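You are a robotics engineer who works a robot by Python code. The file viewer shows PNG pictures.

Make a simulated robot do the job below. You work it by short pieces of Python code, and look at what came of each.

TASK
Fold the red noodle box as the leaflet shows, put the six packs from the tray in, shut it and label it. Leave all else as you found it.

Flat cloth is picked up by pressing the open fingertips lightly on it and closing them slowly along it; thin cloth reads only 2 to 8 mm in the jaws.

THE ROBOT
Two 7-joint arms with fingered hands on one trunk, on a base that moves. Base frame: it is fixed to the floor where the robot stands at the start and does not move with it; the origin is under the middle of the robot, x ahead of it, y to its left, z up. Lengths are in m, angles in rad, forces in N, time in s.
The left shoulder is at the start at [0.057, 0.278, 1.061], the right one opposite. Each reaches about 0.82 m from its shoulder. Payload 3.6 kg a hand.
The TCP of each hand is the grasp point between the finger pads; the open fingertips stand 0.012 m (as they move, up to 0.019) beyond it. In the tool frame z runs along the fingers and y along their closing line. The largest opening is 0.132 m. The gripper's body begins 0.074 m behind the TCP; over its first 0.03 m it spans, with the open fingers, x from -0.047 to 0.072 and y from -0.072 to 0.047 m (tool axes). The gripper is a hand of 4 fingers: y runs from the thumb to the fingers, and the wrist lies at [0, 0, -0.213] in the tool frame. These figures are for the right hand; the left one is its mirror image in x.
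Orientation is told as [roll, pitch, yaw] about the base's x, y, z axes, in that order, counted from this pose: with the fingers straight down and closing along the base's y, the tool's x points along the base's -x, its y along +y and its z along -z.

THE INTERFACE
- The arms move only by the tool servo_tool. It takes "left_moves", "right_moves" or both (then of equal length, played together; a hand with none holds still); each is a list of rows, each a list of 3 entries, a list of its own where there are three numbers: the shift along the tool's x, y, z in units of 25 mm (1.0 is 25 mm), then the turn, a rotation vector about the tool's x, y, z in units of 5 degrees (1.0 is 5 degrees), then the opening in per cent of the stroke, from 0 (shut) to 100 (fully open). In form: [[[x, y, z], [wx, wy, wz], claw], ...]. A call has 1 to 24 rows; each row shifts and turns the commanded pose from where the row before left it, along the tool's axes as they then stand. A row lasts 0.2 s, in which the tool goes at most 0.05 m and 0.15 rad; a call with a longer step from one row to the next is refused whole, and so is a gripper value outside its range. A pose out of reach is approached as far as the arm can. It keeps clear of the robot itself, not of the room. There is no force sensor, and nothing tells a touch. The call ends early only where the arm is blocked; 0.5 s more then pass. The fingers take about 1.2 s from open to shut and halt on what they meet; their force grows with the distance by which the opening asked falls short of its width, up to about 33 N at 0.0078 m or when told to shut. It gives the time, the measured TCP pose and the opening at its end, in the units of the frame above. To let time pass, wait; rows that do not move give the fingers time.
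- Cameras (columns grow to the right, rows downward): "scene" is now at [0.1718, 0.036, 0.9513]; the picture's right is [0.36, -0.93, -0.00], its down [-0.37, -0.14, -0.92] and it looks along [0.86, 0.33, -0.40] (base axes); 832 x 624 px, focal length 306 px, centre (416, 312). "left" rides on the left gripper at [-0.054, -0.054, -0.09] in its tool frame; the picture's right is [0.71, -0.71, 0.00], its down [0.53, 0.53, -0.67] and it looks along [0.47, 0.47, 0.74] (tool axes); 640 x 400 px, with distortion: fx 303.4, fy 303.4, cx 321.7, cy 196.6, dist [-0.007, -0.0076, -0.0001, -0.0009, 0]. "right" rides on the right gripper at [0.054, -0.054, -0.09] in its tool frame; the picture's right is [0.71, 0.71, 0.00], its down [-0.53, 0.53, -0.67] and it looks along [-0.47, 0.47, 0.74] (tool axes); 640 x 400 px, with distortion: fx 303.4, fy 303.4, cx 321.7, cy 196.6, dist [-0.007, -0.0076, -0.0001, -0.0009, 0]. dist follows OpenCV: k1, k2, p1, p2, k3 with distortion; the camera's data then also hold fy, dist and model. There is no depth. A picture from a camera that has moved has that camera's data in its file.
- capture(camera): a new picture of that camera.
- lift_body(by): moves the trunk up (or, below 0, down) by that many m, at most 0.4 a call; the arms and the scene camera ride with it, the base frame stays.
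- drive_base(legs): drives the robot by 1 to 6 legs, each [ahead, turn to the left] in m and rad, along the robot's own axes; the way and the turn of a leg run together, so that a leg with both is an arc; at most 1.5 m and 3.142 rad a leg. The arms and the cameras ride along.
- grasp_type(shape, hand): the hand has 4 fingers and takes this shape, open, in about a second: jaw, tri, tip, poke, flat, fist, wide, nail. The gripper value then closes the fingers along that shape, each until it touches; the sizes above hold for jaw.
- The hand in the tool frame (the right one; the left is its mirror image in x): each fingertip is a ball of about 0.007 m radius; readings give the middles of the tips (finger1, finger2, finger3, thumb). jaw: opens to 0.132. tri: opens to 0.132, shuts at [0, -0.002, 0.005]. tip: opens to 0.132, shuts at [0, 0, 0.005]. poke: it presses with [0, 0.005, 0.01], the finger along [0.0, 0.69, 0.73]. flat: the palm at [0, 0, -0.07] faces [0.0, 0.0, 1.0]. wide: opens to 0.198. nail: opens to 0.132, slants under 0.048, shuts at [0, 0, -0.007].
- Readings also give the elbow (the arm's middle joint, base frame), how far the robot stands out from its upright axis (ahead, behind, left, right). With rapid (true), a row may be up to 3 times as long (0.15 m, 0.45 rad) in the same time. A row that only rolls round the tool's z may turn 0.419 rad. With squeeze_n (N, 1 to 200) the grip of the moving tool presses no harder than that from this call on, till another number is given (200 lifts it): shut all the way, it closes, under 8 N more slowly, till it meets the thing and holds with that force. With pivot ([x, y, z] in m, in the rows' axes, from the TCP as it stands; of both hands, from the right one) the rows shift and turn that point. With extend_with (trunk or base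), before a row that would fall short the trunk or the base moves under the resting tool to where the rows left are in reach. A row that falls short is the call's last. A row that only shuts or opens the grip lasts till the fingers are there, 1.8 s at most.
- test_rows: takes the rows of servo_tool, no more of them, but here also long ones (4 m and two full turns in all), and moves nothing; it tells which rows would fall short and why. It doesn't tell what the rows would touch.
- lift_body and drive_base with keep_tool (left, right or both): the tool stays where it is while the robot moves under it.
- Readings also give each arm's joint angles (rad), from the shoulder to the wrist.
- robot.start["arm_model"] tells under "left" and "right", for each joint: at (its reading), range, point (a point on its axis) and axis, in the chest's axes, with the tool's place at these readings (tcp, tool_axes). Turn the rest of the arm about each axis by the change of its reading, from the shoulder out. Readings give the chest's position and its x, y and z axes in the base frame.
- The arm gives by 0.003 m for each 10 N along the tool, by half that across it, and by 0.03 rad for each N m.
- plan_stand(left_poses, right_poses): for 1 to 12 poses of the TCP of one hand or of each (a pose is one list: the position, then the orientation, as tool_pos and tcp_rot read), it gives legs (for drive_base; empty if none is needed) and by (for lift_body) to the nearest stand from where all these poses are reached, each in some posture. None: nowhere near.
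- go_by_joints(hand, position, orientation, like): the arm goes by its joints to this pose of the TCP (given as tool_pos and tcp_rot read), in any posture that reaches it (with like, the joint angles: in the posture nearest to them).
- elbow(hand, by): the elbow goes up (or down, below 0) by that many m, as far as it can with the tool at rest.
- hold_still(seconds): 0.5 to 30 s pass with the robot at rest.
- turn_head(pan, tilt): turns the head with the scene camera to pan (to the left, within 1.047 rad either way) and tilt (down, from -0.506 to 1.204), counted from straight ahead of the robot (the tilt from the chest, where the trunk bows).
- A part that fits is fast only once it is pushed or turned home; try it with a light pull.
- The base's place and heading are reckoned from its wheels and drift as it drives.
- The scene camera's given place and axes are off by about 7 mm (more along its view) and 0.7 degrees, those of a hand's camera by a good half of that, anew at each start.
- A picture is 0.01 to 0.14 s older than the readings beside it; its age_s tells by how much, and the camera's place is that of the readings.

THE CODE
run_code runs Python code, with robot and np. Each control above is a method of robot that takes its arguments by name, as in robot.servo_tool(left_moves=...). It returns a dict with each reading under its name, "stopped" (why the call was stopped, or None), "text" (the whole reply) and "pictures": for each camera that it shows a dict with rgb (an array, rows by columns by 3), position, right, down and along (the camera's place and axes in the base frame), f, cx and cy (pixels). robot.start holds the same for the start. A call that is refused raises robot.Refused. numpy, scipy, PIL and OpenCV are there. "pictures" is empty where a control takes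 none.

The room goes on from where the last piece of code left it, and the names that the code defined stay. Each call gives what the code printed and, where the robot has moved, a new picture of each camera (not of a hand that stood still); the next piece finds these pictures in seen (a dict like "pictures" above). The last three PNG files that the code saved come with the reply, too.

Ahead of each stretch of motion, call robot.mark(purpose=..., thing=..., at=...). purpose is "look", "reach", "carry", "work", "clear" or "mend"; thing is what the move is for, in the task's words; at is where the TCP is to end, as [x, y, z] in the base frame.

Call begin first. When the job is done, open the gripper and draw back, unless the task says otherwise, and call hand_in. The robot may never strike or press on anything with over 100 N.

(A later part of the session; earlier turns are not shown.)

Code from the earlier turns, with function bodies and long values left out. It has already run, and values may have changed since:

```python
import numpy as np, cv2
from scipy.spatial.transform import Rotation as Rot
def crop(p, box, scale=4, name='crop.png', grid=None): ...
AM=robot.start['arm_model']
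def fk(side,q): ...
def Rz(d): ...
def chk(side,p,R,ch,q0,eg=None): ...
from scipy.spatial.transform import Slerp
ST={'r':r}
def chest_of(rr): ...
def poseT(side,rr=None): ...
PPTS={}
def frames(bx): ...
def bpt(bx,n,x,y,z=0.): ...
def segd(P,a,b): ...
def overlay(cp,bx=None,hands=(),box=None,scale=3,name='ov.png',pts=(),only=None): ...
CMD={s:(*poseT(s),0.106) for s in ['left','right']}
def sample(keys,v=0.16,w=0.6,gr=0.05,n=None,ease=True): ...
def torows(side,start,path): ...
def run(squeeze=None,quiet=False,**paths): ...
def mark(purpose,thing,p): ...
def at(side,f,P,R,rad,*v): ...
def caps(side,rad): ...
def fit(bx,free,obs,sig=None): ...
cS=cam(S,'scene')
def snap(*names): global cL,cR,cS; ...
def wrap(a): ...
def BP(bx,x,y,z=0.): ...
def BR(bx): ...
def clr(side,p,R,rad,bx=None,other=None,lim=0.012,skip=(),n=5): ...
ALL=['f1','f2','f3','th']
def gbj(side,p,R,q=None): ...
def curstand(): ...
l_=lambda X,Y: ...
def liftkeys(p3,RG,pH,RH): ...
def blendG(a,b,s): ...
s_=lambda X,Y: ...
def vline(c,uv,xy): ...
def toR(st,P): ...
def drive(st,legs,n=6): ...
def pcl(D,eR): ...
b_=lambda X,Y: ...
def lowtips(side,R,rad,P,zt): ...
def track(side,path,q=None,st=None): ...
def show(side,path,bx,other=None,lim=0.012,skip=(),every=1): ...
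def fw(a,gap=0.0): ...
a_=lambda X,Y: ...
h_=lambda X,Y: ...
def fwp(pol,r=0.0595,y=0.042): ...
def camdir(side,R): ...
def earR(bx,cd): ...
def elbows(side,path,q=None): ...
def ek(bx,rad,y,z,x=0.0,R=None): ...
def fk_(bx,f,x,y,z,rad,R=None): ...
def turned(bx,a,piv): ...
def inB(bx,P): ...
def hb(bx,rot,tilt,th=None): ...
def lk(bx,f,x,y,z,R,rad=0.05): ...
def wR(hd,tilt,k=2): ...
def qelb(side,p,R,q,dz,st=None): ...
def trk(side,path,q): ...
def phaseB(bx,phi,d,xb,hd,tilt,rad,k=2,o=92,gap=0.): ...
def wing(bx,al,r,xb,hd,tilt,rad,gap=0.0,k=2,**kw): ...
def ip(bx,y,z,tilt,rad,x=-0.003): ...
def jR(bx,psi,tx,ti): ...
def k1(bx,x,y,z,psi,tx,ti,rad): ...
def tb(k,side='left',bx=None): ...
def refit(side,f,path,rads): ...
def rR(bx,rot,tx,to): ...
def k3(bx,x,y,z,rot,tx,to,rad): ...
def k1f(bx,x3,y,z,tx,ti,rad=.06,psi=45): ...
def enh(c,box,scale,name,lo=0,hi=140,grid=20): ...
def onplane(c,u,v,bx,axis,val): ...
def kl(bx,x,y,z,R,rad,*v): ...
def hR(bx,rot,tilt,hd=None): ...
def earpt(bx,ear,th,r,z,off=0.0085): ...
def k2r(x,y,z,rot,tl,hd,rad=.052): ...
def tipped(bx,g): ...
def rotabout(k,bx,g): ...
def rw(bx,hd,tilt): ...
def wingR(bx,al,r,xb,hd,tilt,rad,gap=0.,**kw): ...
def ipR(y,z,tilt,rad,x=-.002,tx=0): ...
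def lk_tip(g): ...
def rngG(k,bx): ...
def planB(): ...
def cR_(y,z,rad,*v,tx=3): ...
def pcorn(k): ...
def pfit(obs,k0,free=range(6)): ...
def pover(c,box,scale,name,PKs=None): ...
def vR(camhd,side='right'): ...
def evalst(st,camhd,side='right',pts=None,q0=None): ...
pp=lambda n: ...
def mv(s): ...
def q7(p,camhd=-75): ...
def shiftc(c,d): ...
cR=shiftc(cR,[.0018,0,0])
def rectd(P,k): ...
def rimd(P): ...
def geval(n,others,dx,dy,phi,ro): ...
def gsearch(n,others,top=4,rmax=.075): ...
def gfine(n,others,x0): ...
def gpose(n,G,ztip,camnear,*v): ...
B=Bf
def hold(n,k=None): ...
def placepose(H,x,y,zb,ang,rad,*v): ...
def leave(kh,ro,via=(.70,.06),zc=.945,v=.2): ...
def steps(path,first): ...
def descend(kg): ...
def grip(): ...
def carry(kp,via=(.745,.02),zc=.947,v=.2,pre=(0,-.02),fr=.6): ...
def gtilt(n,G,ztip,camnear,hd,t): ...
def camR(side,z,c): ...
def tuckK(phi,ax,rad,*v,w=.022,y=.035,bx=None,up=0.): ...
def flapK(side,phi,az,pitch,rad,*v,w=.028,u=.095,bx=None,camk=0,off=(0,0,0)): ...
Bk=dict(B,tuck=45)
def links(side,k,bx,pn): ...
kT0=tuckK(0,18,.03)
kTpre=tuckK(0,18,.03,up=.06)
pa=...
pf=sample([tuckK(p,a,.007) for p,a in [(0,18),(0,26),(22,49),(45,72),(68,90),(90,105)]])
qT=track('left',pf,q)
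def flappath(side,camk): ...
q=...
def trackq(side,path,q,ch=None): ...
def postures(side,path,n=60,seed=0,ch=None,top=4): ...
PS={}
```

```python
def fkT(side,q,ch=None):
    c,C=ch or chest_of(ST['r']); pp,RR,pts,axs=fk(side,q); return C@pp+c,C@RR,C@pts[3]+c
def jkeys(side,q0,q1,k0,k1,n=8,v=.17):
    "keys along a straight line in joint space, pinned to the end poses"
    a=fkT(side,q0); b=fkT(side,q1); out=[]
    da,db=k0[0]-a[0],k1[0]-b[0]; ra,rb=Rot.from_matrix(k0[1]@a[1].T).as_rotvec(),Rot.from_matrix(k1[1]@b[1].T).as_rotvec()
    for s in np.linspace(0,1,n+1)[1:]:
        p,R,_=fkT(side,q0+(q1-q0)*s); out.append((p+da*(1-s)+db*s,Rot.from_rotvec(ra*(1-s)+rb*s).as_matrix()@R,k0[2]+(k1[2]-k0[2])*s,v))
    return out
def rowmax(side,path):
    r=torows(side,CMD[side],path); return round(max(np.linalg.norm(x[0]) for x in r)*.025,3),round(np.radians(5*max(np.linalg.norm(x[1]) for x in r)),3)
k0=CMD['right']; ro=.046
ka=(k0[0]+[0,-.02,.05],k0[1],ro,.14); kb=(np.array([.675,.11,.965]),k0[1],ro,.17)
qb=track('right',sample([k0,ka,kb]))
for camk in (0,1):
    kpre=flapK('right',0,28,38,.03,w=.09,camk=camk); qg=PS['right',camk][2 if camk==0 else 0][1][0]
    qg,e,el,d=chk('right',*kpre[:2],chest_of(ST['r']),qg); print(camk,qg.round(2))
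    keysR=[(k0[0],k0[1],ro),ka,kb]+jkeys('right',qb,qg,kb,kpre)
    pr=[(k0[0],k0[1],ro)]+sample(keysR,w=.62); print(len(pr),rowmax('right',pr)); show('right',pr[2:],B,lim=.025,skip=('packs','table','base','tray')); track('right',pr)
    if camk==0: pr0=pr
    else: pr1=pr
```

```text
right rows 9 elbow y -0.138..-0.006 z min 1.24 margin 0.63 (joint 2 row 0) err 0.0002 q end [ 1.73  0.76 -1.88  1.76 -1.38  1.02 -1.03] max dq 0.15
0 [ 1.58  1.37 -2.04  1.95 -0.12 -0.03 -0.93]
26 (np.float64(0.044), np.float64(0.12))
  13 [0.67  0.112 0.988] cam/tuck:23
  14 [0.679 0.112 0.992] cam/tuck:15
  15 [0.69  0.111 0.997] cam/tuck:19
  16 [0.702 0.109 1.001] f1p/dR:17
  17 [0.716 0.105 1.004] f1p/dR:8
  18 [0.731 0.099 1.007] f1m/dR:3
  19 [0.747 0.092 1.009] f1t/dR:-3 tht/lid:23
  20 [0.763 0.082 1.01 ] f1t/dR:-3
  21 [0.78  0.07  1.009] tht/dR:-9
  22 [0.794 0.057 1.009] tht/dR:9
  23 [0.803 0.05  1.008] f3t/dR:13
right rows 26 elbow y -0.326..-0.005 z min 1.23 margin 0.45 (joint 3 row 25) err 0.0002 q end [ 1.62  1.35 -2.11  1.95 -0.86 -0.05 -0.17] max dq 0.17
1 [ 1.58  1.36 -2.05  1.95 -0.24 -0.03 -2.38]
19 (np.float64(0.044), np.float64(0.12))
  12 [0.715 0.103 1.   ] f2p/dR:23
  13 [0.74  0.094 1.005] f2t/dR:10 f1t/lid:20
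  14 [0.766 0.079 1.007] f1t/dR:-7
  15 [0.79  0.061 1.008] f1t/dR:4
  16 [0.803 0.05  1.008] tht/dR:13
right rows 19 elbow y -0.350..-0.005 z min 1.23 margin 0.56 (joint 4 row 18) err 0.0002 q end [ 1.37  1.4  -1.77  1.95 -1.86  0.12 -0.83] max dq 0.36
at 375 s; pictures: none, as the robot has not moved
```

```python
FP=[(0,0,24,30),(0,0,33,30),(0,22,55,30),(0,45,78,30),(0,70,80,30),(0,92,76,30),(17,92,72,25),(33,92,67,19),(49,92,62,13)]
def flappath(side,camk,rad=.007): return [flapK(side,p,a,g,rad,camk=camk,bx=dict(B,lid=B['lid']+l)) for l,p,a,g in FP]
for side,camk in (('left',1),('right',0),('right',1)):
    kpre=flapK(side,0,24,30,.03,w=.09,camk=camk); print(side,camk); PS[side,camk]=postures(side,sample([kpre]+flappath(side,camk)),n=60,top=4)
kl_=flappath('left',1,.0105); kr_=flappath('right',0,.0105)
for (l,p,a,g),k1_,k2_ in zip(FP,kl_,kr_):
    bx=dict(B,lid=B['lid']+l,dL=p,dR=p,tuck=44)
    print((l,p,a,g),links('left',k1_,bx,'dL'),'L',clr('left',*k1_,bx,other=('right',*k2_),skip=('dL',),lim=.015),'| R',clr('right',*k2_,bx,skip=('dR',),lim=.015))
```

```text
left 1
  m 0.41 dq 0.23 q0 [ 1.09  0.31 -0.26  0.61  1.55 -1.36  0.74] q1 [ 0.28  0.28 -0.45  1.74  0.81 -0.55  2.08] el0 [0.33 0.43 1.13] el1 [0.15 0.36 0.95]
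  m 0.38 dq 0.27 q0 [ 1.32  0.53 -1.44  0.62 -0.37  1.07 -2.62] q1 [ 1.16  0.78 -1.75  1.77 -0.85 -0.61 -1.51] el0 [0.32 0.46 1.19] el1 [0.24 0.52 1.16]
  m 0.03 dq 0.23 q0 [ 1.14  0.04  0.69  0.61  0.63 -1.62  0.6 ] q1 [ 0.17 -0.19 -0.02  1.73  0.81 -0.93  1.55] el0 [0.36 0.38 1.12] el1 [0.19 0.23 0.94]
  m 0.03 dq 0.37 q0 [ 1.14  0.42 -0.67  0.61 -1.18  1.23 -2.43] q1 [ 0.48  0.57 -0.8   1.75 -2.75  0.31 -0.29] el0 [0.32 0.45 1.14] el1 [0.15 0.44 1.  ]
right 0
  m 0.31 dq 0.23 q0 [ 1.18  1.37 -1.59  1.9  -0.58  0.04 -0.55] q1 [ 1.31  0.69 -2.11  2.15 -0.39 -1.64  0.05] el0 [ 0.69 -0.35  1.26] el1 [ 0.71 -0.16  1.19]
  m 0.31 dq 0.32 q0 [ 1.26  1.37 -1.69  1.9   0.76  0.04 -1.86] q1 [ 0.38  0.72 -1.08  2.15 -0.64 -1.13 -0.8 ] el0 [ 0.7  -0.35  1.27] el1 [ 0.6  -0.31  1.01]
  m 0.08 dq 0.29 q0 [ 0.42  1.04 -0.47  1.88  1.41 -0.66 -2.92] q1 [ 0.01  0.38 -0.65  2.13 -0.57 -0.81 -1.34] el0 [ 0.64 -0.37  1.1 ] el1 [ 0.47 -0.3   0.94]
  m 0.10 dq 0.42 q0 [ 1.58  1.3  -2.13  1.9  -1.63 -0.24  0.64] q1 [ 1.54  0.51 -2.37  2.14 -0.22 -1.73  0.36] el0 [ 0.7  -0.31  1.31] el1 [ 0.7  -0.09  1.23]
right 1
  m 0.30 dq 0.22 q0 [ 1.2   1.37 -1.62  1.9  -0.25  0.03 -2.44] q1 [ 1.1   0.78 -1.88  2.15 -0.49 -1.54 -1.73] el0 [ 0.69 -0.35  1.26] el1 [ 0.71 -0.21  1.15]
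  m 0.15 dq 0.35 q0 [ 1.1   1.37 -1.49  1.9  -1.15  0.07 -1.57] q1 [ 1.51  0.54 -2.34  2.14 -0.25 -1.72 -1.26] el0 [ 0.69 -0.36  1.25] el1 [ 0.7  -0.1   1.23]
  m 0.03 dq 0.18 q0 [ 0.55 -0.17  0.7   1.89  0.61 -1.84  1.09] q1 [-0.23 -0.09 -0.33  2.12 -0.18 -0.58  2.54] el0 [ 0.52 -0.09  0.98] el1 [ 0.34 -0.23  0.93]
  m 0.03 dq 0.24 q0 [ 0.35  0.89 -0.3   1.88  1.34 -0.83  1.74] q1 [-0.13  0.14 -0.47  2.12 -0.41 -0.66  2.97] el0 [ 0.63 -0.36  1.06] el1 [ 0.4  -0.27  0.92]
(0, 0, 24, 30) 2.6 L tht/lid:13 wristb/wall:42 | R f3t/lid:13
(0, 0, 33, 30) -0.3 L tht/lid:12 | R f3t/lid:12
(0, 22, 55, 30) -0.3 L tht/lid:12 | R f3t/lid:12
(0, 45, 78, 30) -0.4 L tht/lid:12 | R f3t/lid:12
(0, 70, 80, 30) 5.7 L tht/lid:14 | R f3t/lid:14
(0, 92, 76, 30) 4.4 L f1t/lid:14 | R tht/lid:14
(17, 92, 72, 25) 3.5 L f1t/lid:12 | R tht/lid:12
(33, 92, 67, 19) 1.7 L thp/tuck:11 f1t/lid:11 | R f3p/tuck:11 tht/lid:11
(49, 92, 62, 13) -0.5 L thp/tuck:3 tht/lid:10 | R f3p/tuck:3 f3t/lid:10
at 375 s; pictures: none, as the robot has not moved
```

```python
def fpre(side,camk): return flapK(side,0,24,30,.03,w=.04,u=.165,camk=camk)
for side,camk in (('left',1),('right',0),('right',1)):
    ap=sample([fpre(side,camk),flapK(side,0,24,30,.03,camk=camk)],v=.06)
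    print(side,camk); show(side,ap,Bk,lim=.008); PS[side,camk]=postures(side,ap+sample(flappath(side,camk)),n=60,top=4)
```

```text
left 1
  0 [0.71  0.389 1.072] wristb/wall:32
  1 [0.711 0.387 1.063] wristb/wall:33
  2 [0.711 0.386 1.053] wristb/wall:35
  3 [0.712 0.384 1.042] wristb/wall:36
  m 0.37 dq 0.25 q0 [ 1.11  0.38 -0.4   0.86  1.65 -1.32  0.99] q1 [ 0.34  0.39 -0.57  1.74  0.73 -0.45  2.29] el0 [0.32 0.45 1.14] el1 [0.14 0.39 0.96]
  m 0.43 dq 0.28 q0 [ 1.44  0.63 -1.5   0.87 -0.35  0.94 -2.46] q1 [ 1.13  0.79 -1.7   1.77 -0.84 -0.58 -1.55] el0 [0.31 0.48 1.24] el1 [0.24 0.52 1.16]
  m 0.03 dq 0.22 q0 [ 1.16 -0.05  0.65  0.86  0.62 -1.74  0.79] q1 [ 0.17 -0.2  -0.02  1.73  0.81 -0.93  1.55] el0 [0.37 0.35 1.12] el1 [0.19 0.23 0.94]
  m 0.03 dq 0.42 q0 [ 1.18  0.5  -0.75  0.86 -1.15  1.16 -2.19] q1 [ 0.48  0.57 -0.82  1.75 -2.78  0.31 -0.25] el0 [0.31 0.47 1.16] el1 [0.15 0.45 1.  ]
right 0
  m 0.31 dq 0.22 q0 [ 1.55  1.37 -1.85  1.97  1.07 -0.02 -2.01] q1 [ 0.32  0.68 -1.01  2.15 -0.64 -1.09 -0.86] el0 [ 0.7  -0.33  1.32] el1 [ 0.59 -0.31  1.  ]
  m 0.31 dq 0.21 q0 [ 1.59  1.36 -1.9   1.97 -0.55 -0.01 -0.38] q1 [ 1.34  0.67 -2.15  2.15 -0.37 -1.65  0.09] el0 [ 0.7  -0.33  1.32] el1 [ 0.71 -0.15  1.19]
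  m 0.30 dq 0.21 q0 [ 1.57  1.36 -1.88  1.97  0.38 -0.01 -1.31] q1 [ 0.71  0.82 -1.44  2.16 -0.6  -1.33 -0.5 ] el0 [ 0.7  -0.33  1.32] el1 [ 0.67 -0.28  1.07]
  m 0.32 dq 0.29 q0 [ 0.89  1.31 -0.98  1.96  1.44 -0.42 -2.58] q1 [ 0.17  0.57 -0.84  2.14 -0.63 -0.96 -1.06] el0 [ 0.69 -0.36  1.21] el1 [ 0.54 -0.32  0.97]
right 1
  m 0.31 dq 0.21 q0 [ 1.59  1.36 -1.9   1.97 -0.58 -0.01 -1.92] q1 [ 1.36  0.66 -2.17  2.15 -0.36 -1.66 -1.46] el0 [ 0.7  -0.33  1.32] el1 [ 0.71 -0.15  1.2 ]
  m 0.15 dq 0.20 q0 [ 0.45  0.49  0.04  1.94  1.07 -1.35  1.76] q1 [-0.19 -0.   -0.38  2.12 -0.28 -0.61  2.71] el0 [ 0.61 -0.25  1.  ] el1 [ 0.36 -0.24  0.92]
  m 0.08 dq 0.21 q0 [ 1.57  1.36 -1.88  1.97  0.36 -0.01 -2.87] q1 [ 0.72  0.82 -1.45  2.16 -0.6  -1.34 -2.06] el0 [ 0.7  -0.33  1.32] el1 [ 0.67 -0.28  1.07]
  m 0.08 dq 0.28 q0 [ 1.72  1.33 -2.08  1.97 -1.45 -0.1  -1.  ] q1 [ 1.55  0.49 -2.39  2.14 -0.21 -1.74 -1.2 ] el0 [ 0.7  -0.31  1.34] el1 [ 0.7  -0.09  1.24]
at 375 s; pictures: none, as the robot has not moved
```

```python
k0=CMD['right']; ro=.046
ka=(k0[0]+[0,-.02,.05],k0[1],ro,.14); kb=(np.array([.70,.0,1.0]),Rz(-20)@k0[1],.034,.17)
prA=[(k0[0],k0[1],ro)]+steps(sample([(k0[0],k0[1],ro),ka,(np.array([.67,.12,.97]),k0[1],ro,.17),kb]),6); qb=track('right',prA[1:]); show('right',prA[1:],B,lim=.02,skip=('packs','table','base','tray'))
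kRpre=fpre('right',0); qg=np.array([1.58,1.36,-1.9,1.97,-.1,-.02,-.85])
jp=jkeys('right',qb,qg,kb,kRpre,n=12); show('right',[k[:3] for k in jp],B,lim=.03); print(np.array([k[0] for k in jp]).round(3)[::3])
kT0=tuckK(0,18,.028); kTpre=tuckK(0,18,.028,up=.058)
kv=(np.array([.61,.35,1.12]),Slerp([0,1],Rot.from_matrix([CMD['left'][1],kT0[1]]))(.6).as_matrix(),.028,.16)
plA=[CMD['left']]*4+[(p,R,.028) for p,R,g in sample([CMD['left'],kv,(*kTpre,.15)])]; show('left',plA,B,lim=.02); track('left',plA)
n=max(len(prA),len(plA)); print(len(prA),len(plA),rowmax('right',prA),rowmax('left',plA))
for i in range(n):
    a,b=plA[min(i,len(plA)-1)],prA[min(i,len(prA)-1)]; print(i,np.linalg.norm((a[0]-b[0])[:2]).round(3),end='; ')
```

```text
right rows 11 elbow y -0.250..-0.009 z min 1.24 margin 0.47 (joint 4 row 10) err 0.0002 q end [ 1.81  1.13 -1.97  2.04 -1.4   1.02 -0.79] max dq 0.15
  0 [0.655 0.255 0.91 ] tht/front:17
  8 [0.714 0.108 1.066] f1t/dR:27
  9 [0.737 0.109 1.072] f1t/dR:17 tht/tuck:22 f1t/lid:25
  10 [0.763 0.106 1.076] f1t/dR:12 tht/tuck:13 f1t/lid:30
  11 [0.789 0.097 1.077] f2t/dR:16 f3t/tuck:25
[[0.683 0.012 1.   ]
 [0.658 0.055 1.017]
 [0.677 0.095 1.048]
 [0.737 0.109 1.072]]
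  13 [0.698 0.296 1.142] f2t/tuck:20
  14 [0.725 0.284 1.143] f2t/tuck:17
  15 [0.74  0.277 1.144] f3t/tuck:14
left rows 16 elbow y 0.337..0.508 z min 1.13 margin 0.24 (joint 6 row 9) err 0.0001 q end [ 1.67  0.13 -0.92  0.79  1.17 -1.58  1.4 ] max dq 0.19
12 16 (np.float64(0.037), np.float64(0.088)) (np.float64(0.034), np.float64(0.057))
0 0.195; 1 0.197; 2 0.205; 3 0.218; 4 0.236; 5 0.256; 6 0.276; 7 0.29; 8 0.304; 9 0.319; 10 0.33; 11 0.328; 12 0.311; 13 0.296; 14 0.285; 15 0.28;
at 375 s; pictures: none, as the robot has not moved
```

```python
kb=(np.array([.70,.02,1.0]),Rz(-20)@k0[1],.032,.17)
prA=[(k0[0],k0[1],ro)]+steps(sample([(k0[0],k0[1],ro),ka,(np.array([.675,.12,.97]),k0[1],ro,.17),kb]),6); qb=track('right',prA[1:])
kRpre=flapK('right',0,24,30,.032,w=.065,u=.17,camk=0); qg=np.array([1.56,1.42,-1.88,1.96,-.1,.03,-.85])
qg,e,el,d=chk('right',*kRpre[:2],chest_of(ST['r']),qg); print(qg.round(2),el)
show('right',[k[:3] for k in jkeys('right',qb,qg,kb,kRpre,n=12)],B,lim=.03)
mark('clear','chilli oil pack',prA[0][0]); run(right=prA[:1],quiet=True); print(ST['r']['right_fingertips'])
mark('reach','tuck flap (left hand) and right dust flap (right hand)',kTpre[0]); run(right=prA[1:],left=plA[1:])
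snap()
overlay(cS,B,box=(100,0,520,400),scale=2.6,name='a.png',only=['lid','tuck','dL','dR','front'],hands=[('left',*poseT('left'),.028)])
overlay(cL,B,scale=2,name='b.png',only=['lid','tuck','dL','dR','front'])
```

```text
right rows 10 elbow y -0.231..-0.009 z min 1.24 margin 0.52 (joint 4 row 9) err 0.0000 q end [ 1.8   1.07 -1.95  1.99 -1.38  1.03 -0.79] max dq 0.15
[ 1.6   1.44 -1.91  1.98 -0.1   0.06 -0.85] [ 0.685 -0.349  1.328]
  8 [0.722 0.093 1.067] f1t/dR:27
  9 [0.745 0.091 1.074] f1t/dR:20 tht/tuck:30
  10 [0.77  0.084 1.08 ] f1t/dR:22
  11 [0.796 0.073 1.082] f2t/dR:25
[[0.0478, 0.0001, 0.0052], [0.0, 0.046, 0.0057], [-0.0449, 0.0001, 0.0055], [-0.0004, -0.0459, 0.0043]]
right p [0.701 0.019 1.002] dev mm [ 1.  -1.2  1.6] rot dev deg [-0.07 -0.09  0.17] open 0.0491 elbow [ 0.704 -0.231  1.36 ] q [ 1.82  1.07 -1.97  1.99 -1.37  1.02 -0.79]
left p [0.741 0.279 1.143] dev mm [ 0.8  1.5 -1.1] rot dev deg [ 0.12  0.28 -0.07] open 0.0405 elbow [0.407 0.335 1.277] q [ 1.67  0.12 -0.9   0.77  1.14 -1.59  1.39]
at 380 s; pictures: scene, right, left, a.png, b.png
```

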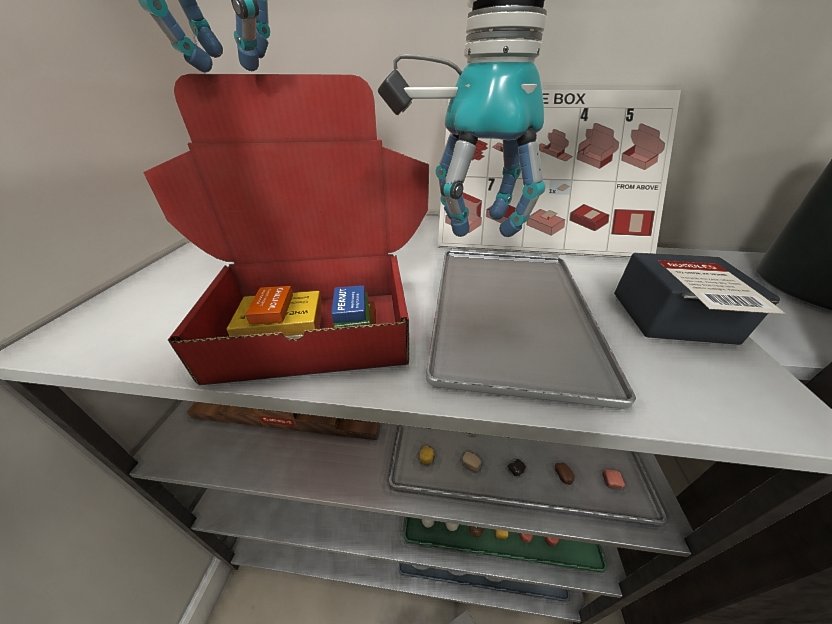

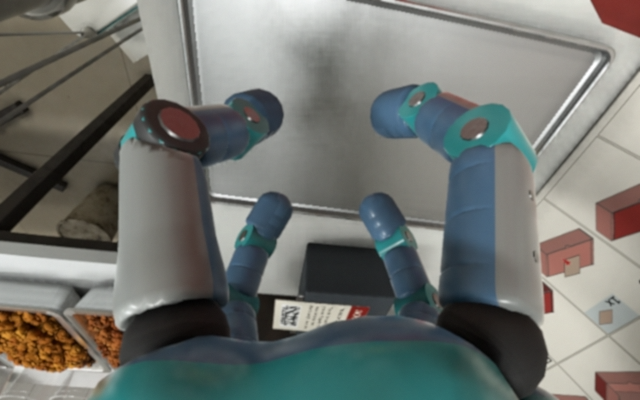

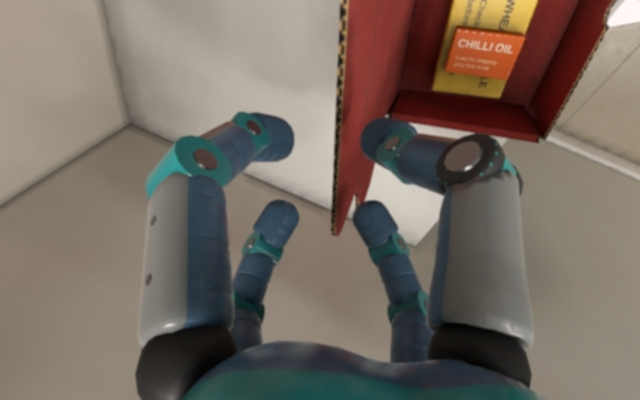

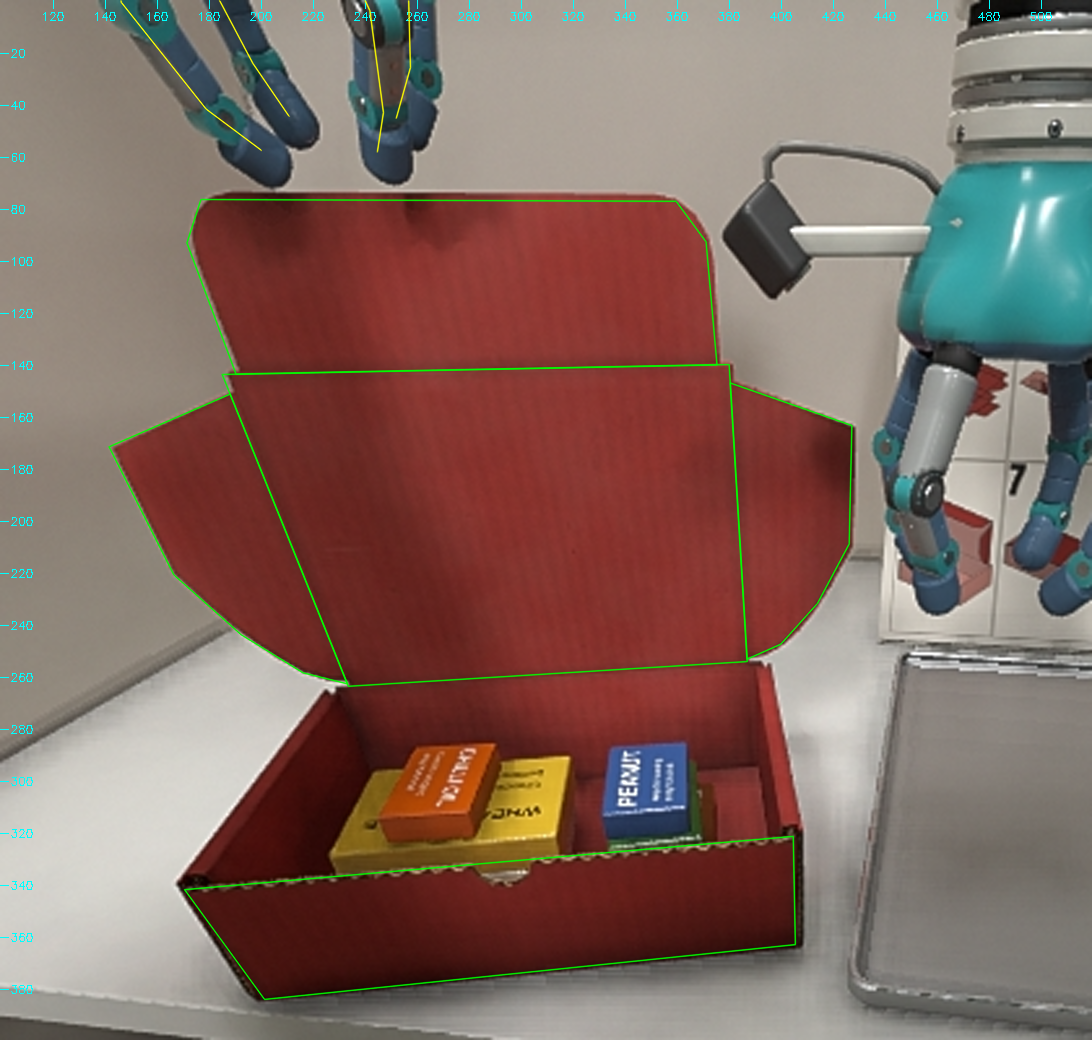

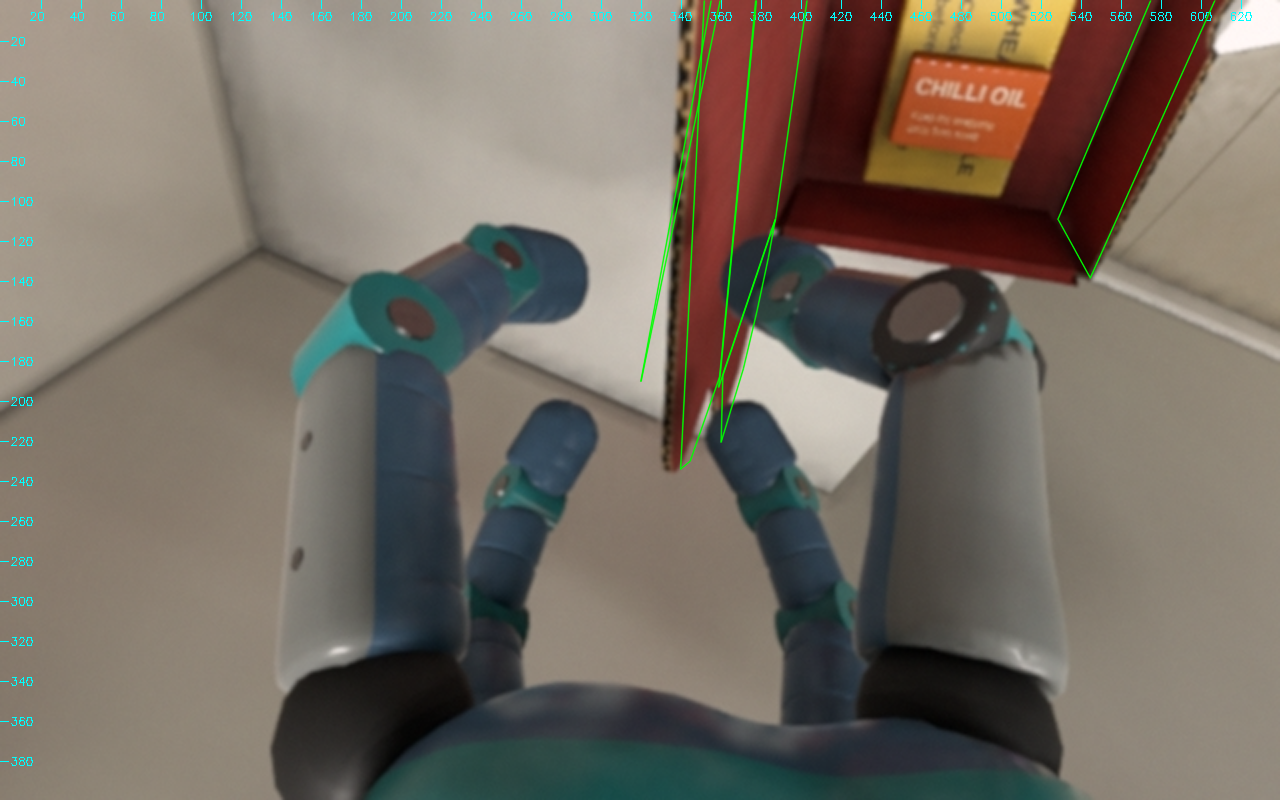

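```python
mark('reach','right dust flap',kRpre[0]); gbj('right',kRpre[0],kRpre[1],qg); CMD['right']=kRpre
Bq=dict(B,x=B['x']+.002*np.cos(np.radians(B['yaw'])),y=B['y']+.002*np.sin(np.radians(B['yaw'])))
kT0=tuckK(0,18,.028,bx=Bq)
mark('reach','tuck flap',kT0[0])
run(left=sample([CMD['left'],(*kT0,.08)]))
run(left=[(kT0[0],kT0[1],.007)],squeeze=25); print(ST['r']['left_fingertips'])
snap()
overlay(cS,B,box=(100,0,620,400),scale=2.4,name='a.png',only=['lid','tuck','dL','dR','front'],hands=[('left',*poseT('left'),.01),('right',*poseT('right'),.032)])
overlay(cR,B,scale=2,name='b.png',only=['lid','tuck','dL','dR','front'])
```

```text
stopped None
err mm [ 0.5 -0.6 -0.1]
right p [0.796 0.073 1.082] dev mm [0. 0. 0.] rot dev deg [0. 0. 0.] open 0.0489 elbow [ 0.685 -0.352  1.328] q [ 1.59  1.44 -1.9   1.99 -0.25  0.06 -0.69]
left p [0.742 0.279 1.084] dev mm [-0.6  0.8 -1.9] rot dev deg [0.01 0.21 0.04] open 0.0405 elbow [0.404 0.345 1.24 ] q [ 1.56  0.11 -0.93  0.84  1.08 -1.52  1.43]
left p [0.741 0.279 1.085] dev mm [-1.5  0.7 -1. ] rot dev deg [0.11 0.49 0.02] open 0.007 elbow [0.406 0.342 1.239] q [ 1.56  0.1  -0.93  0.83  1.09 -1.53  1.42]
[[-0.0063, 0.0003, 0.0041], [0.0001, 0.0069, 0.0034], [0.0091, -0.0002, 0.0043], [0.0, -0.0073, 0.0027]]
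at 386 s; pictures: scene, right, left, a.png, b.png
```

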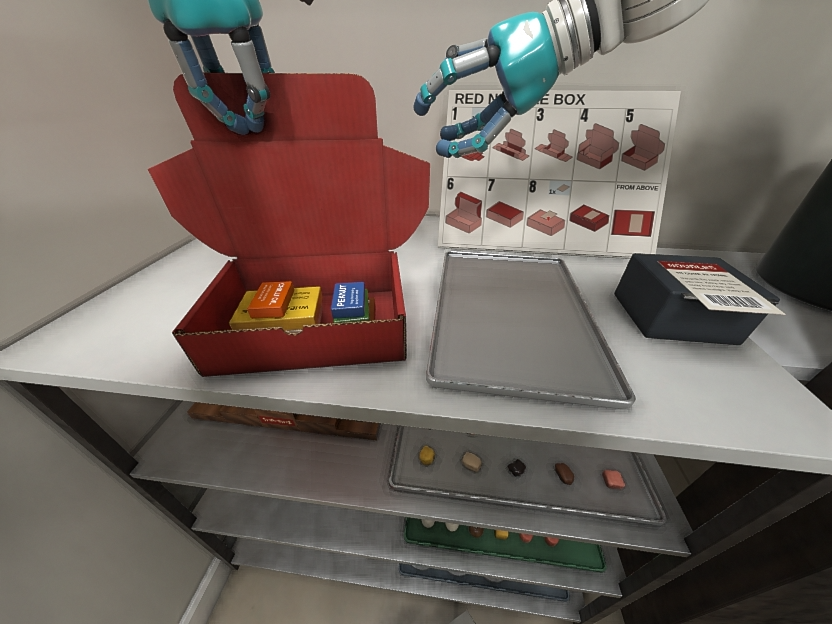

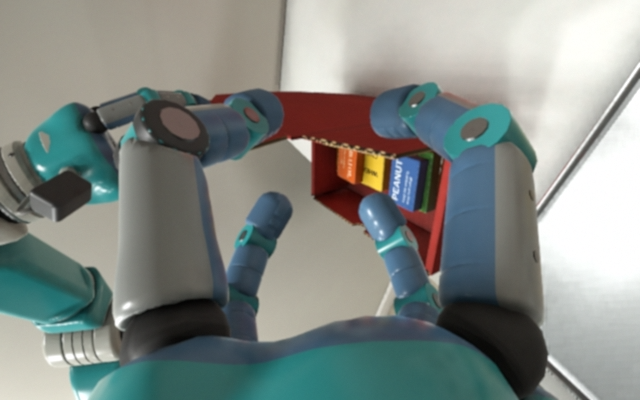

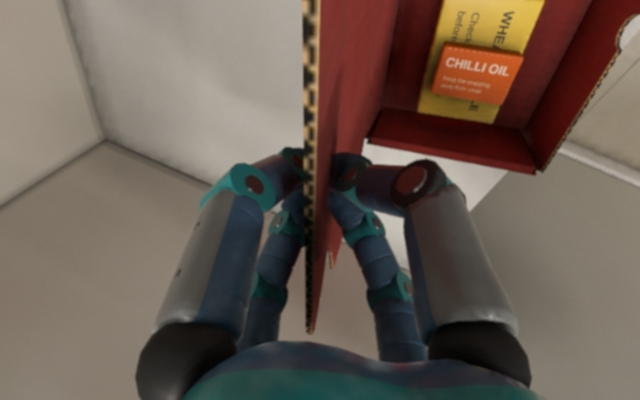

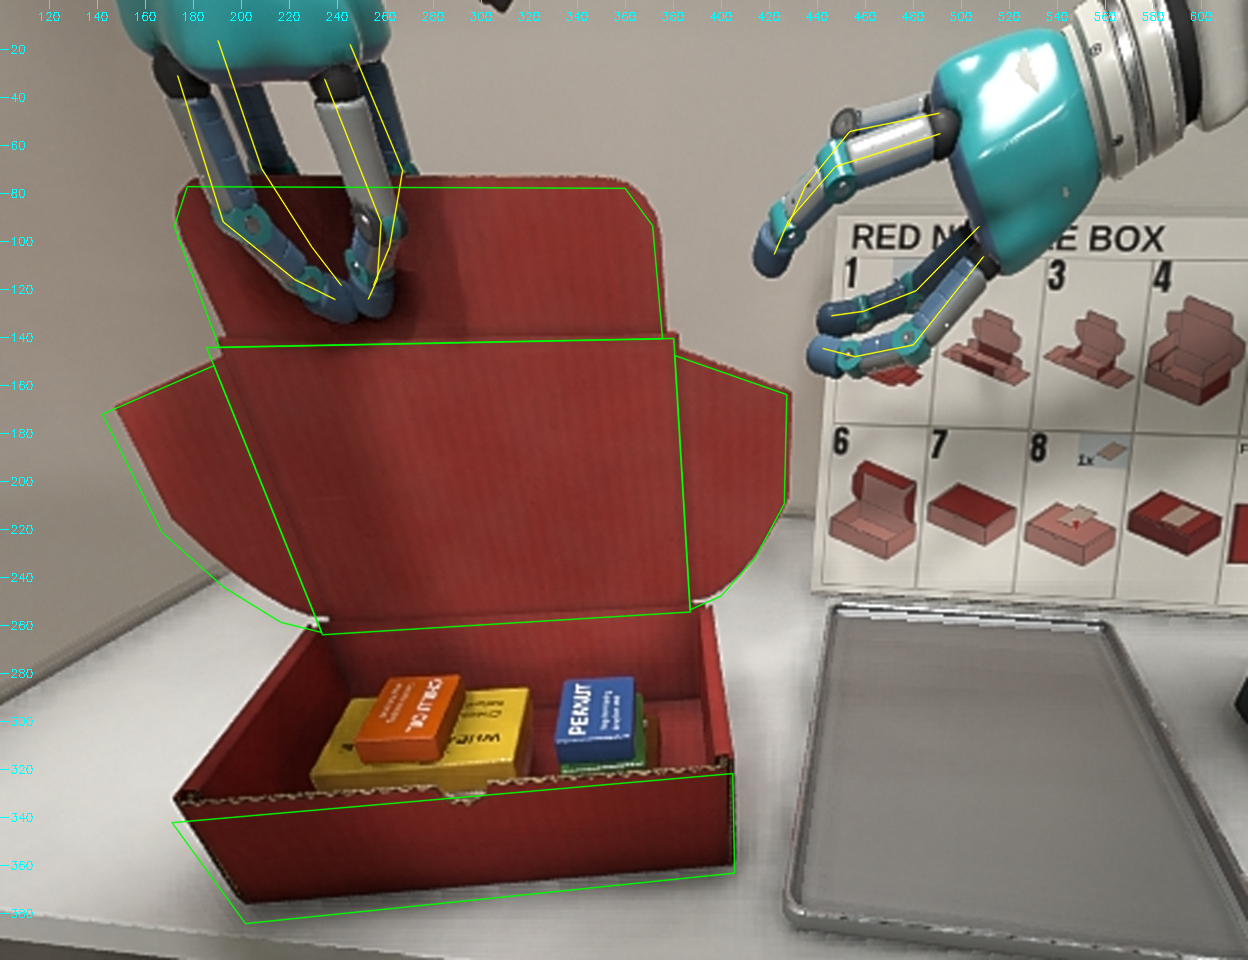

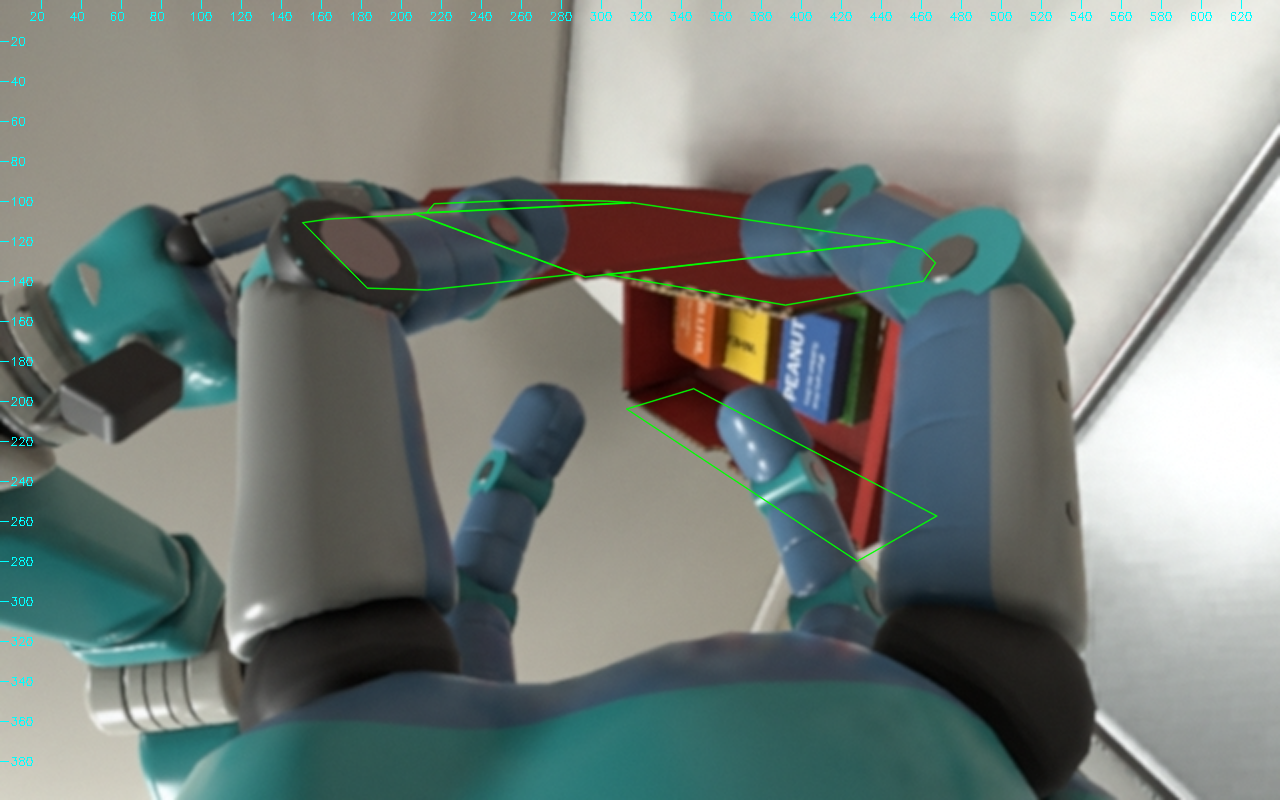

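```python
crop(cS,(140,120,440,390),4,'a.png',10)
obs=[(cS,{'bFL':(201.5,375.5),'fTL':(174,332),'bFR':(404.5,359.5),'fTR':(403.5,317.5),'VL':(235,257.5),'V':(388.5,250),'lTL':(190,140),'lTR':(382,138),'DLf':(147.5,169),'Df':(429,162)}),
     (cL,{'bTL':(366,139),'fTL':(539,172)})]
Bt=fit(B,['x','y','yaw','dz','pitch','lid'],obs)
print('front edge',BP(Bt,-.0765,0,0),'back edge',BP(Bt,.0765,0,0),'crease',bpt(Bt,'lid',.2945,.035),'was',bpt(B,'lid',.2945,.035))
```

```text
{'x': 0.6841, 'y': 0.2255, 'yaw': 13.4321, 'back': 86.5, 'lid': 5.8982, 'front': 86.5, 'ebL': 90, 'efL': 90, 'oL': 90, 'sL': 82, 'iL': 97, 'ebR': 90, 'efR': 90, 'oR': 87.8773, 'sR': 82, 'iR': 97, 'dz': 0.0025, 'pitch': -0.4645} res [ 0.9 -0.   0.1  0.3 -1.1  0.  -1.7 -0.5  1.9  0.4  0.4  0.7 -1.1  0.3 -0.1 -0.4  0.6 -0.7 -0.2  0.2 -1.   0.2  2.6  0. ]
front edge [0.61  0.208 0.843] back edge [0.759 0.243 0.844] crease [0.747 0.276 1.062] was [0.742 0.278 1.059]
at 386 s; pictures: a.png
```

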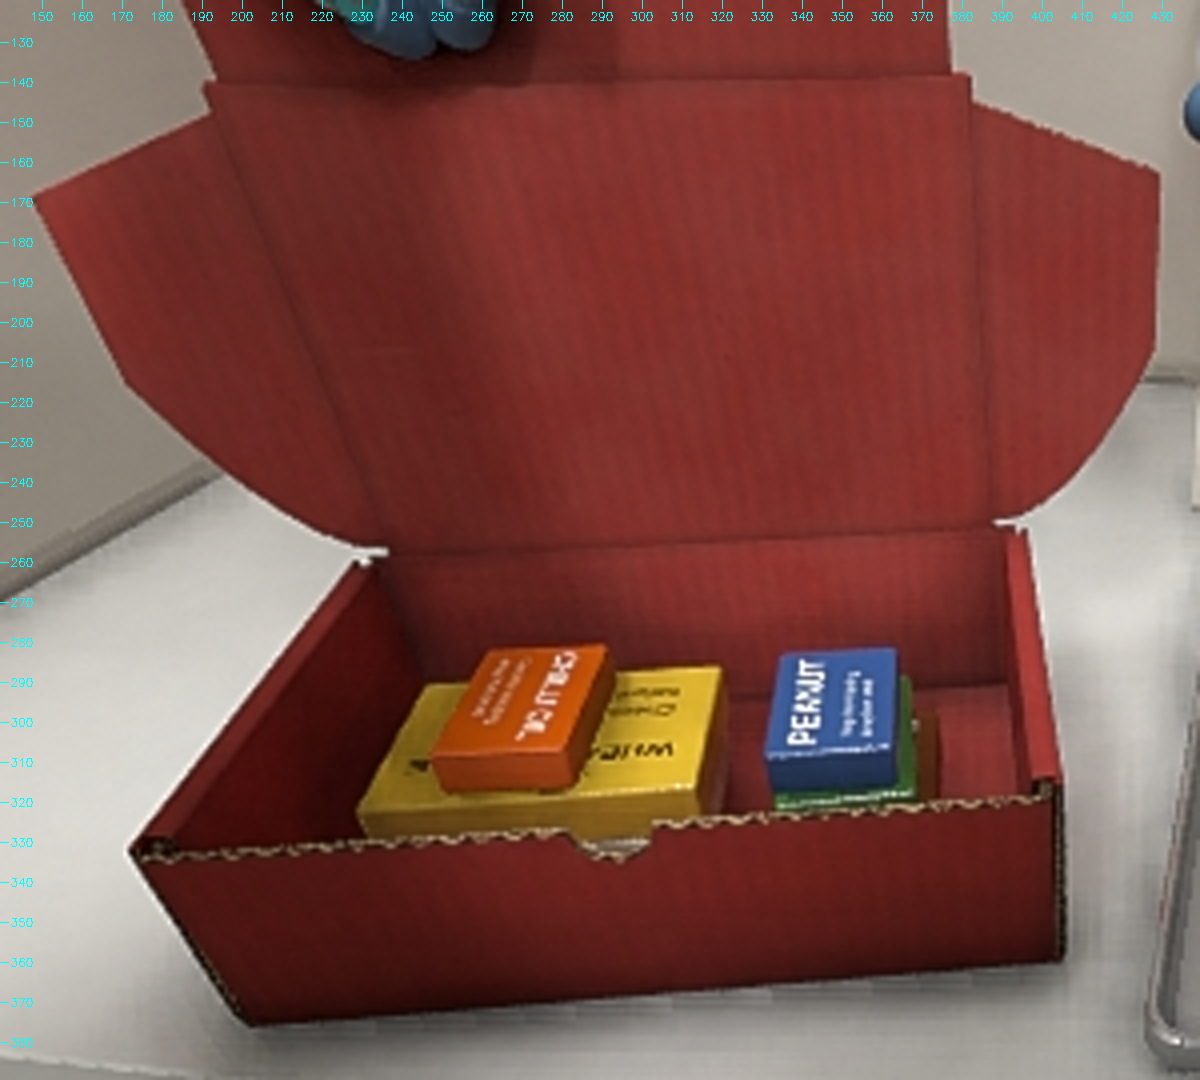

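```python
B=dict(B,x=Bt['x'],y=Bt['y'],yaw=Bt['yaw'],lid=5.)
kP=CMD['left']; tipc=kP[0]+kP[1]@[0,0,.005]; ey=BR(B)[:,1]; cr=tipc-[0,0,.020]
def tuckR(phi,dax,dz):
    Q=Rot.from_rotvec(-ey*np.radians(phi)).as_matrix(); R=Rot.from_rotvec(-ey*np.radians(phi+dax)).as_matrix()@kP[1]
    return (cr+Q@(tipc-cr)+[0,0,dz]-R@[0,0,.005],R,.007)
print(tuckR(90,0,0)[0],tuckR(90,0,0)[1][:,2])
keys=[kP,(*tuckR(0,3,-.006),.03),tuckR(10,9,-.007),tuckR(28,10,-.007),tuckR(45,10,-.007)]
pl=sample(keys,w=.5); track('left',pl)
mark('work','tuck flap (fold)',tuckR(90,-3,-.007)[0])
run(left=pl); print(ST['r']['left_fingertips'])
snap()
crop(cS,(100,0,480,400),2.6,'a.png',20)
```

```text
[0.72  0.272 1.059] [0.923 0.23  0.309]
left rows 12 elbow y 0.348..0.432 z min 1.12 margin 0.50 (joint 6 row 0) err 0.0000 q end [ 1.13  0.38 -1.19  1.71 -0.05 -1.18  2.18] max dq 0.15
left p [0.725 0.275 1.068] dev mm [-0.3  1.6 -1.4] rot dev deg [-0.1   0.65  0.11] open 0.0071 elbow [0.323 0.432 1.124] q [ 1.14  0.38 -1.19  1.71 -0.02 -1.19  2.17]
[[-0.0063, 0.0003, 0.0041], [0.0001, 0.0069, 0.0034], [0.0081, 0.0004, 0.0043], [0.0, -0.0073, 0.0027]]
at 389 s; pictures: scene, left, a.png
```

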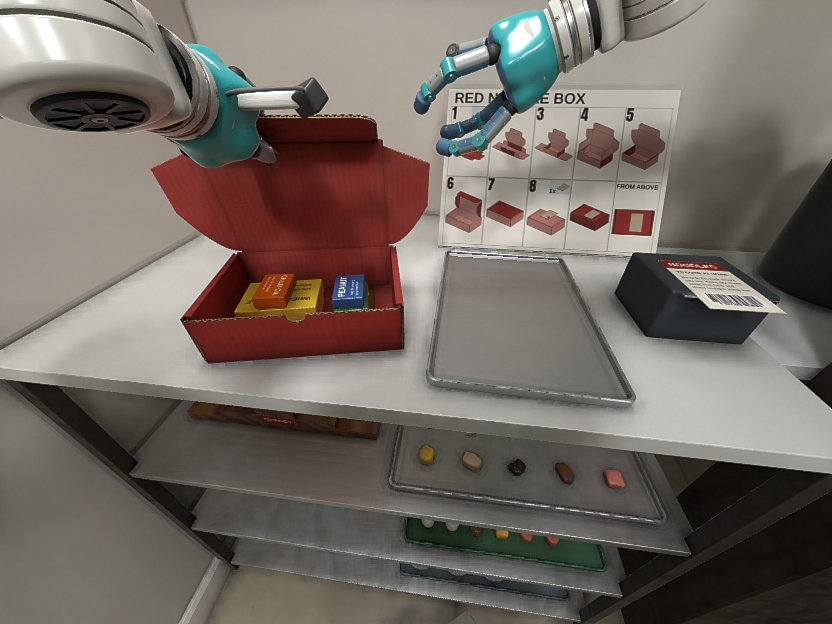

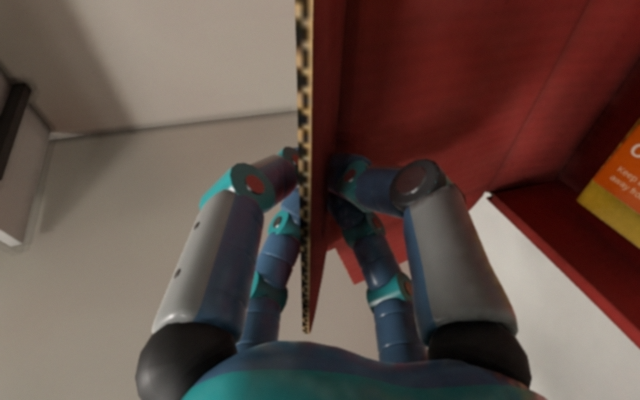

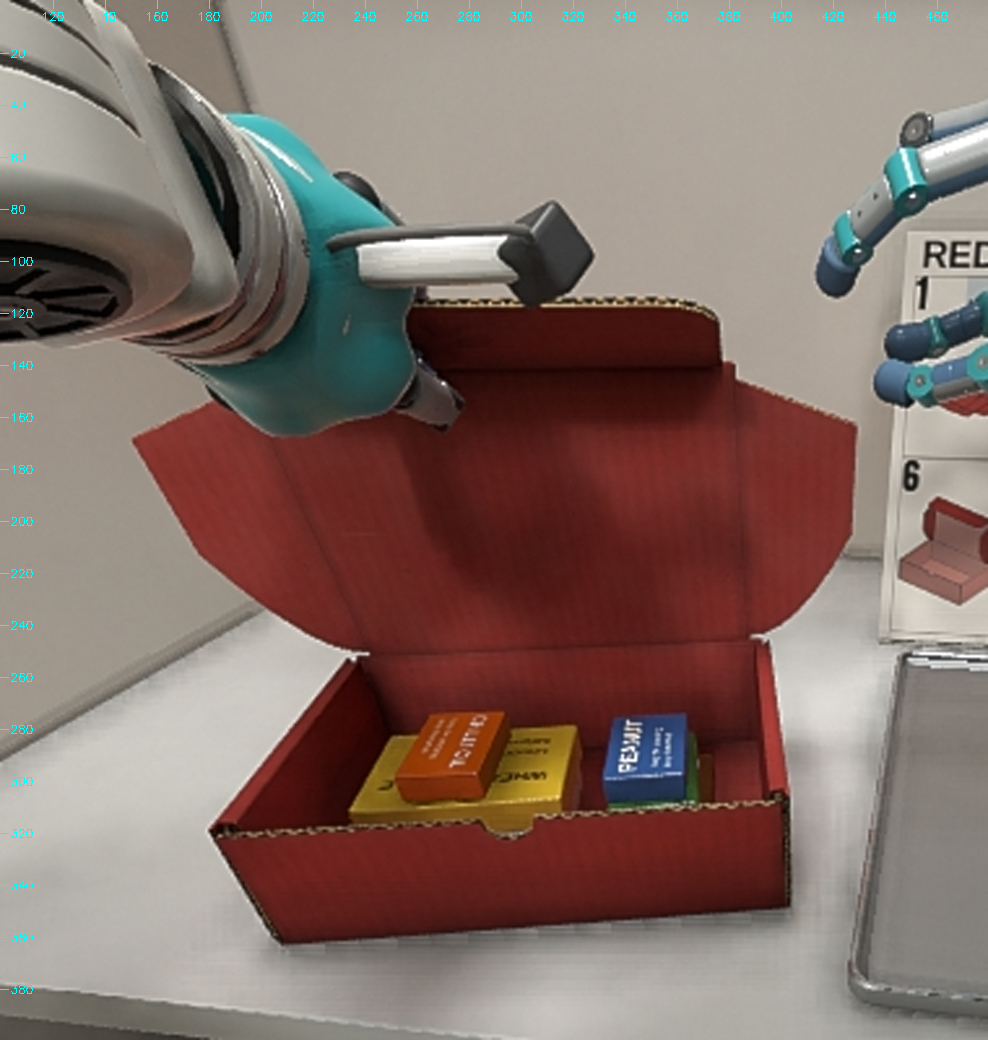

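```python
obs=[(cS,{'bFL':(207.5,361.5),'fTL':(182,319),'bFR':(402.5,348.5),'fTR':(401,307),'VL':(241,251),'V':(388,244),'lTR':(382,139),'DLf':(151,168),'Df':(429,163),('tuck',.3535,-.088):(363,115.5)}),
     (cL,{'bTL':(487,191)})]
Bt=fit(dict(B,tuck=45),['x','y','yaw','dz','pitch','lid','tuck'],obs)
print('front edge',BP(Bt,-.0765,0,0),'back edge',BP(Bt,.0765,0,0),'crease',bpt(Bt,'lid',.2945,.035),cr)
overlay(cL,Bt,scale=2,name='b.png',only=['lid','tuck','dL','dR','front'])
```

```text
{'x': 0.7027, 'y': 0.23, 'yaw': 12.8605, 'back': 86.5, 'lid': 14.0124, 'front': 86.5, 'ebL': 90, 'efL': 90, 'oL': 90, 'sL': 82, 'iL': 97, 'ebR': 90, 'efR': 90, 'oR': 87.8773, 'sR': 82, 'iR': 97, 'tuck': 51.4024, 'dz': 0.0028, 'pitch': -0.5633} res [ 1.1  0.3  0.4 -0.2 -0.9 -0.1 -1.2 -0.8  0.8 -0.4  0.8  0.5  0.3 -0.2 -0.5 -0.1  0.1 -0.5 -1.7  0.1  1.4  0.1]
front edge [0.628 0.213 0.843] back edge [0.777 0.247 0.845] crease [0.745 0.276 1.06 ] [0.744 0.278 1.061]
at 389 s; pictures: b.png
```

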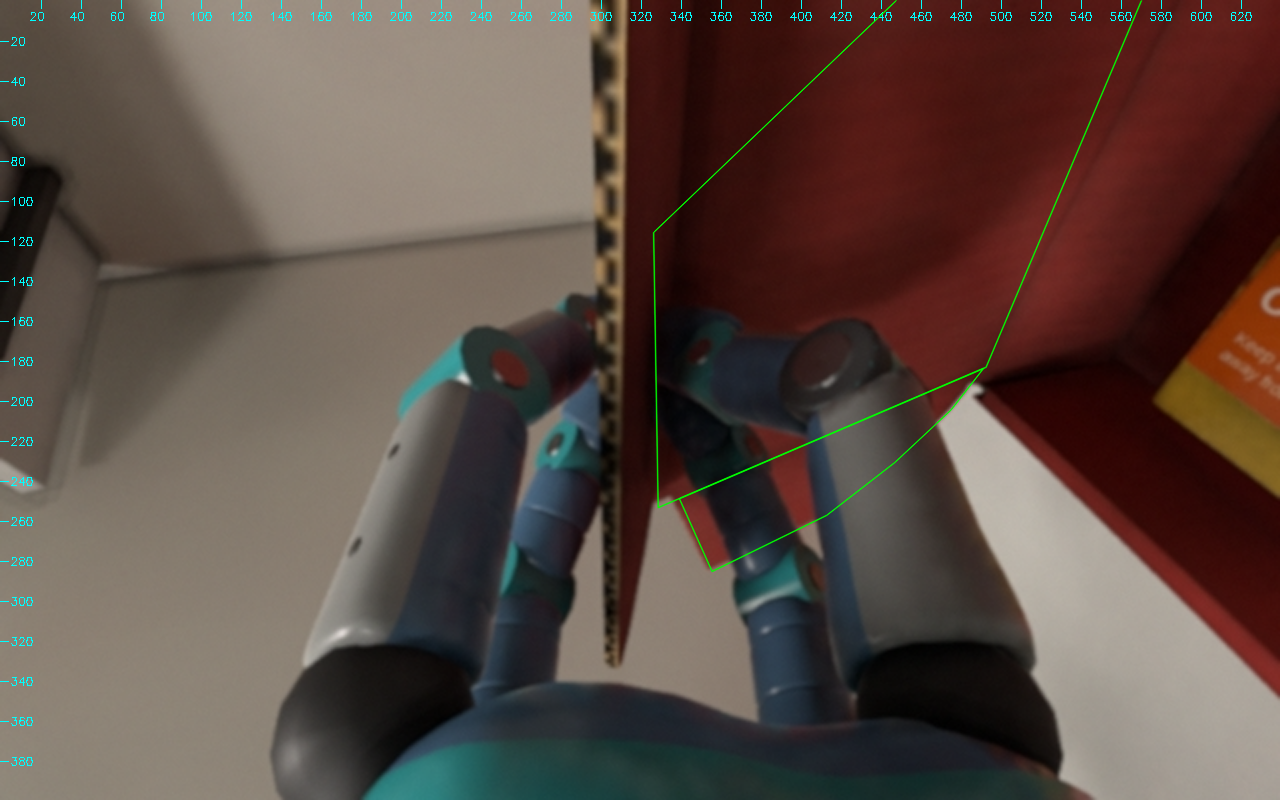

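```python
B=dict(B,x=Bt['x'],y=Bt['y'],yaw=Bt['yaw'],lid=Bt['lid'],tuck=Bt['tuck'])
kP=CMD['left']; tipc=kP[0]+kP[1]@[0,0,.005]; cr=bpt(Bt,'lid',.2945,.035)+[0,0,-.002]; print(np.linalg.norm(tipc-cr))
keys=[kP,(*tuckR(2,0,-.004),.03),tuckR(18,0,-.005),tuckR(35,0,-.005)]
pl=sample(keys,w=.5); track('left',pl); show('left',pl[-1:],dict(B,tuck=86),skip=('tuck',),lim=.03)
mark('work','tuck flap (fold)',pl[-1][0])
run(left=pl); print(ST['r']['left_fingertips'])
snap()
crop(cS,(100,0,480,400),2.6,'a.png',20)
```

```text
0.01819045703403353
left rows 8 elbow y 0.397..0.432 z min 1.05 margin 0.23 (joint 7 row 7) err 0.0000 q end [ 0.92  0.26 -1.32  1.41 -1.09 -1.09  2.77] max dq 0.17
  0 [0.722 0.273 1.051] tht/lid:10
left p [0.723 0.275 1.051] dev mm [0.6 1.5 0.2] rot dev deg [-0.01  0.13  0.29] open 0.0064 elbow [0.303 0.398 1.054] q [ 0.92  0.26 -1.33  1.41 -1.08 -1.09  2.77]
[[-0.0063, 0.0003, 0.0041], [0.0001, 0.0069, 0.0034], [0.0081, 0.0004, 0.0043], [0.0, -0.0073, 0.0027]]
at 391 s; pictures: scene, left, a.png
```

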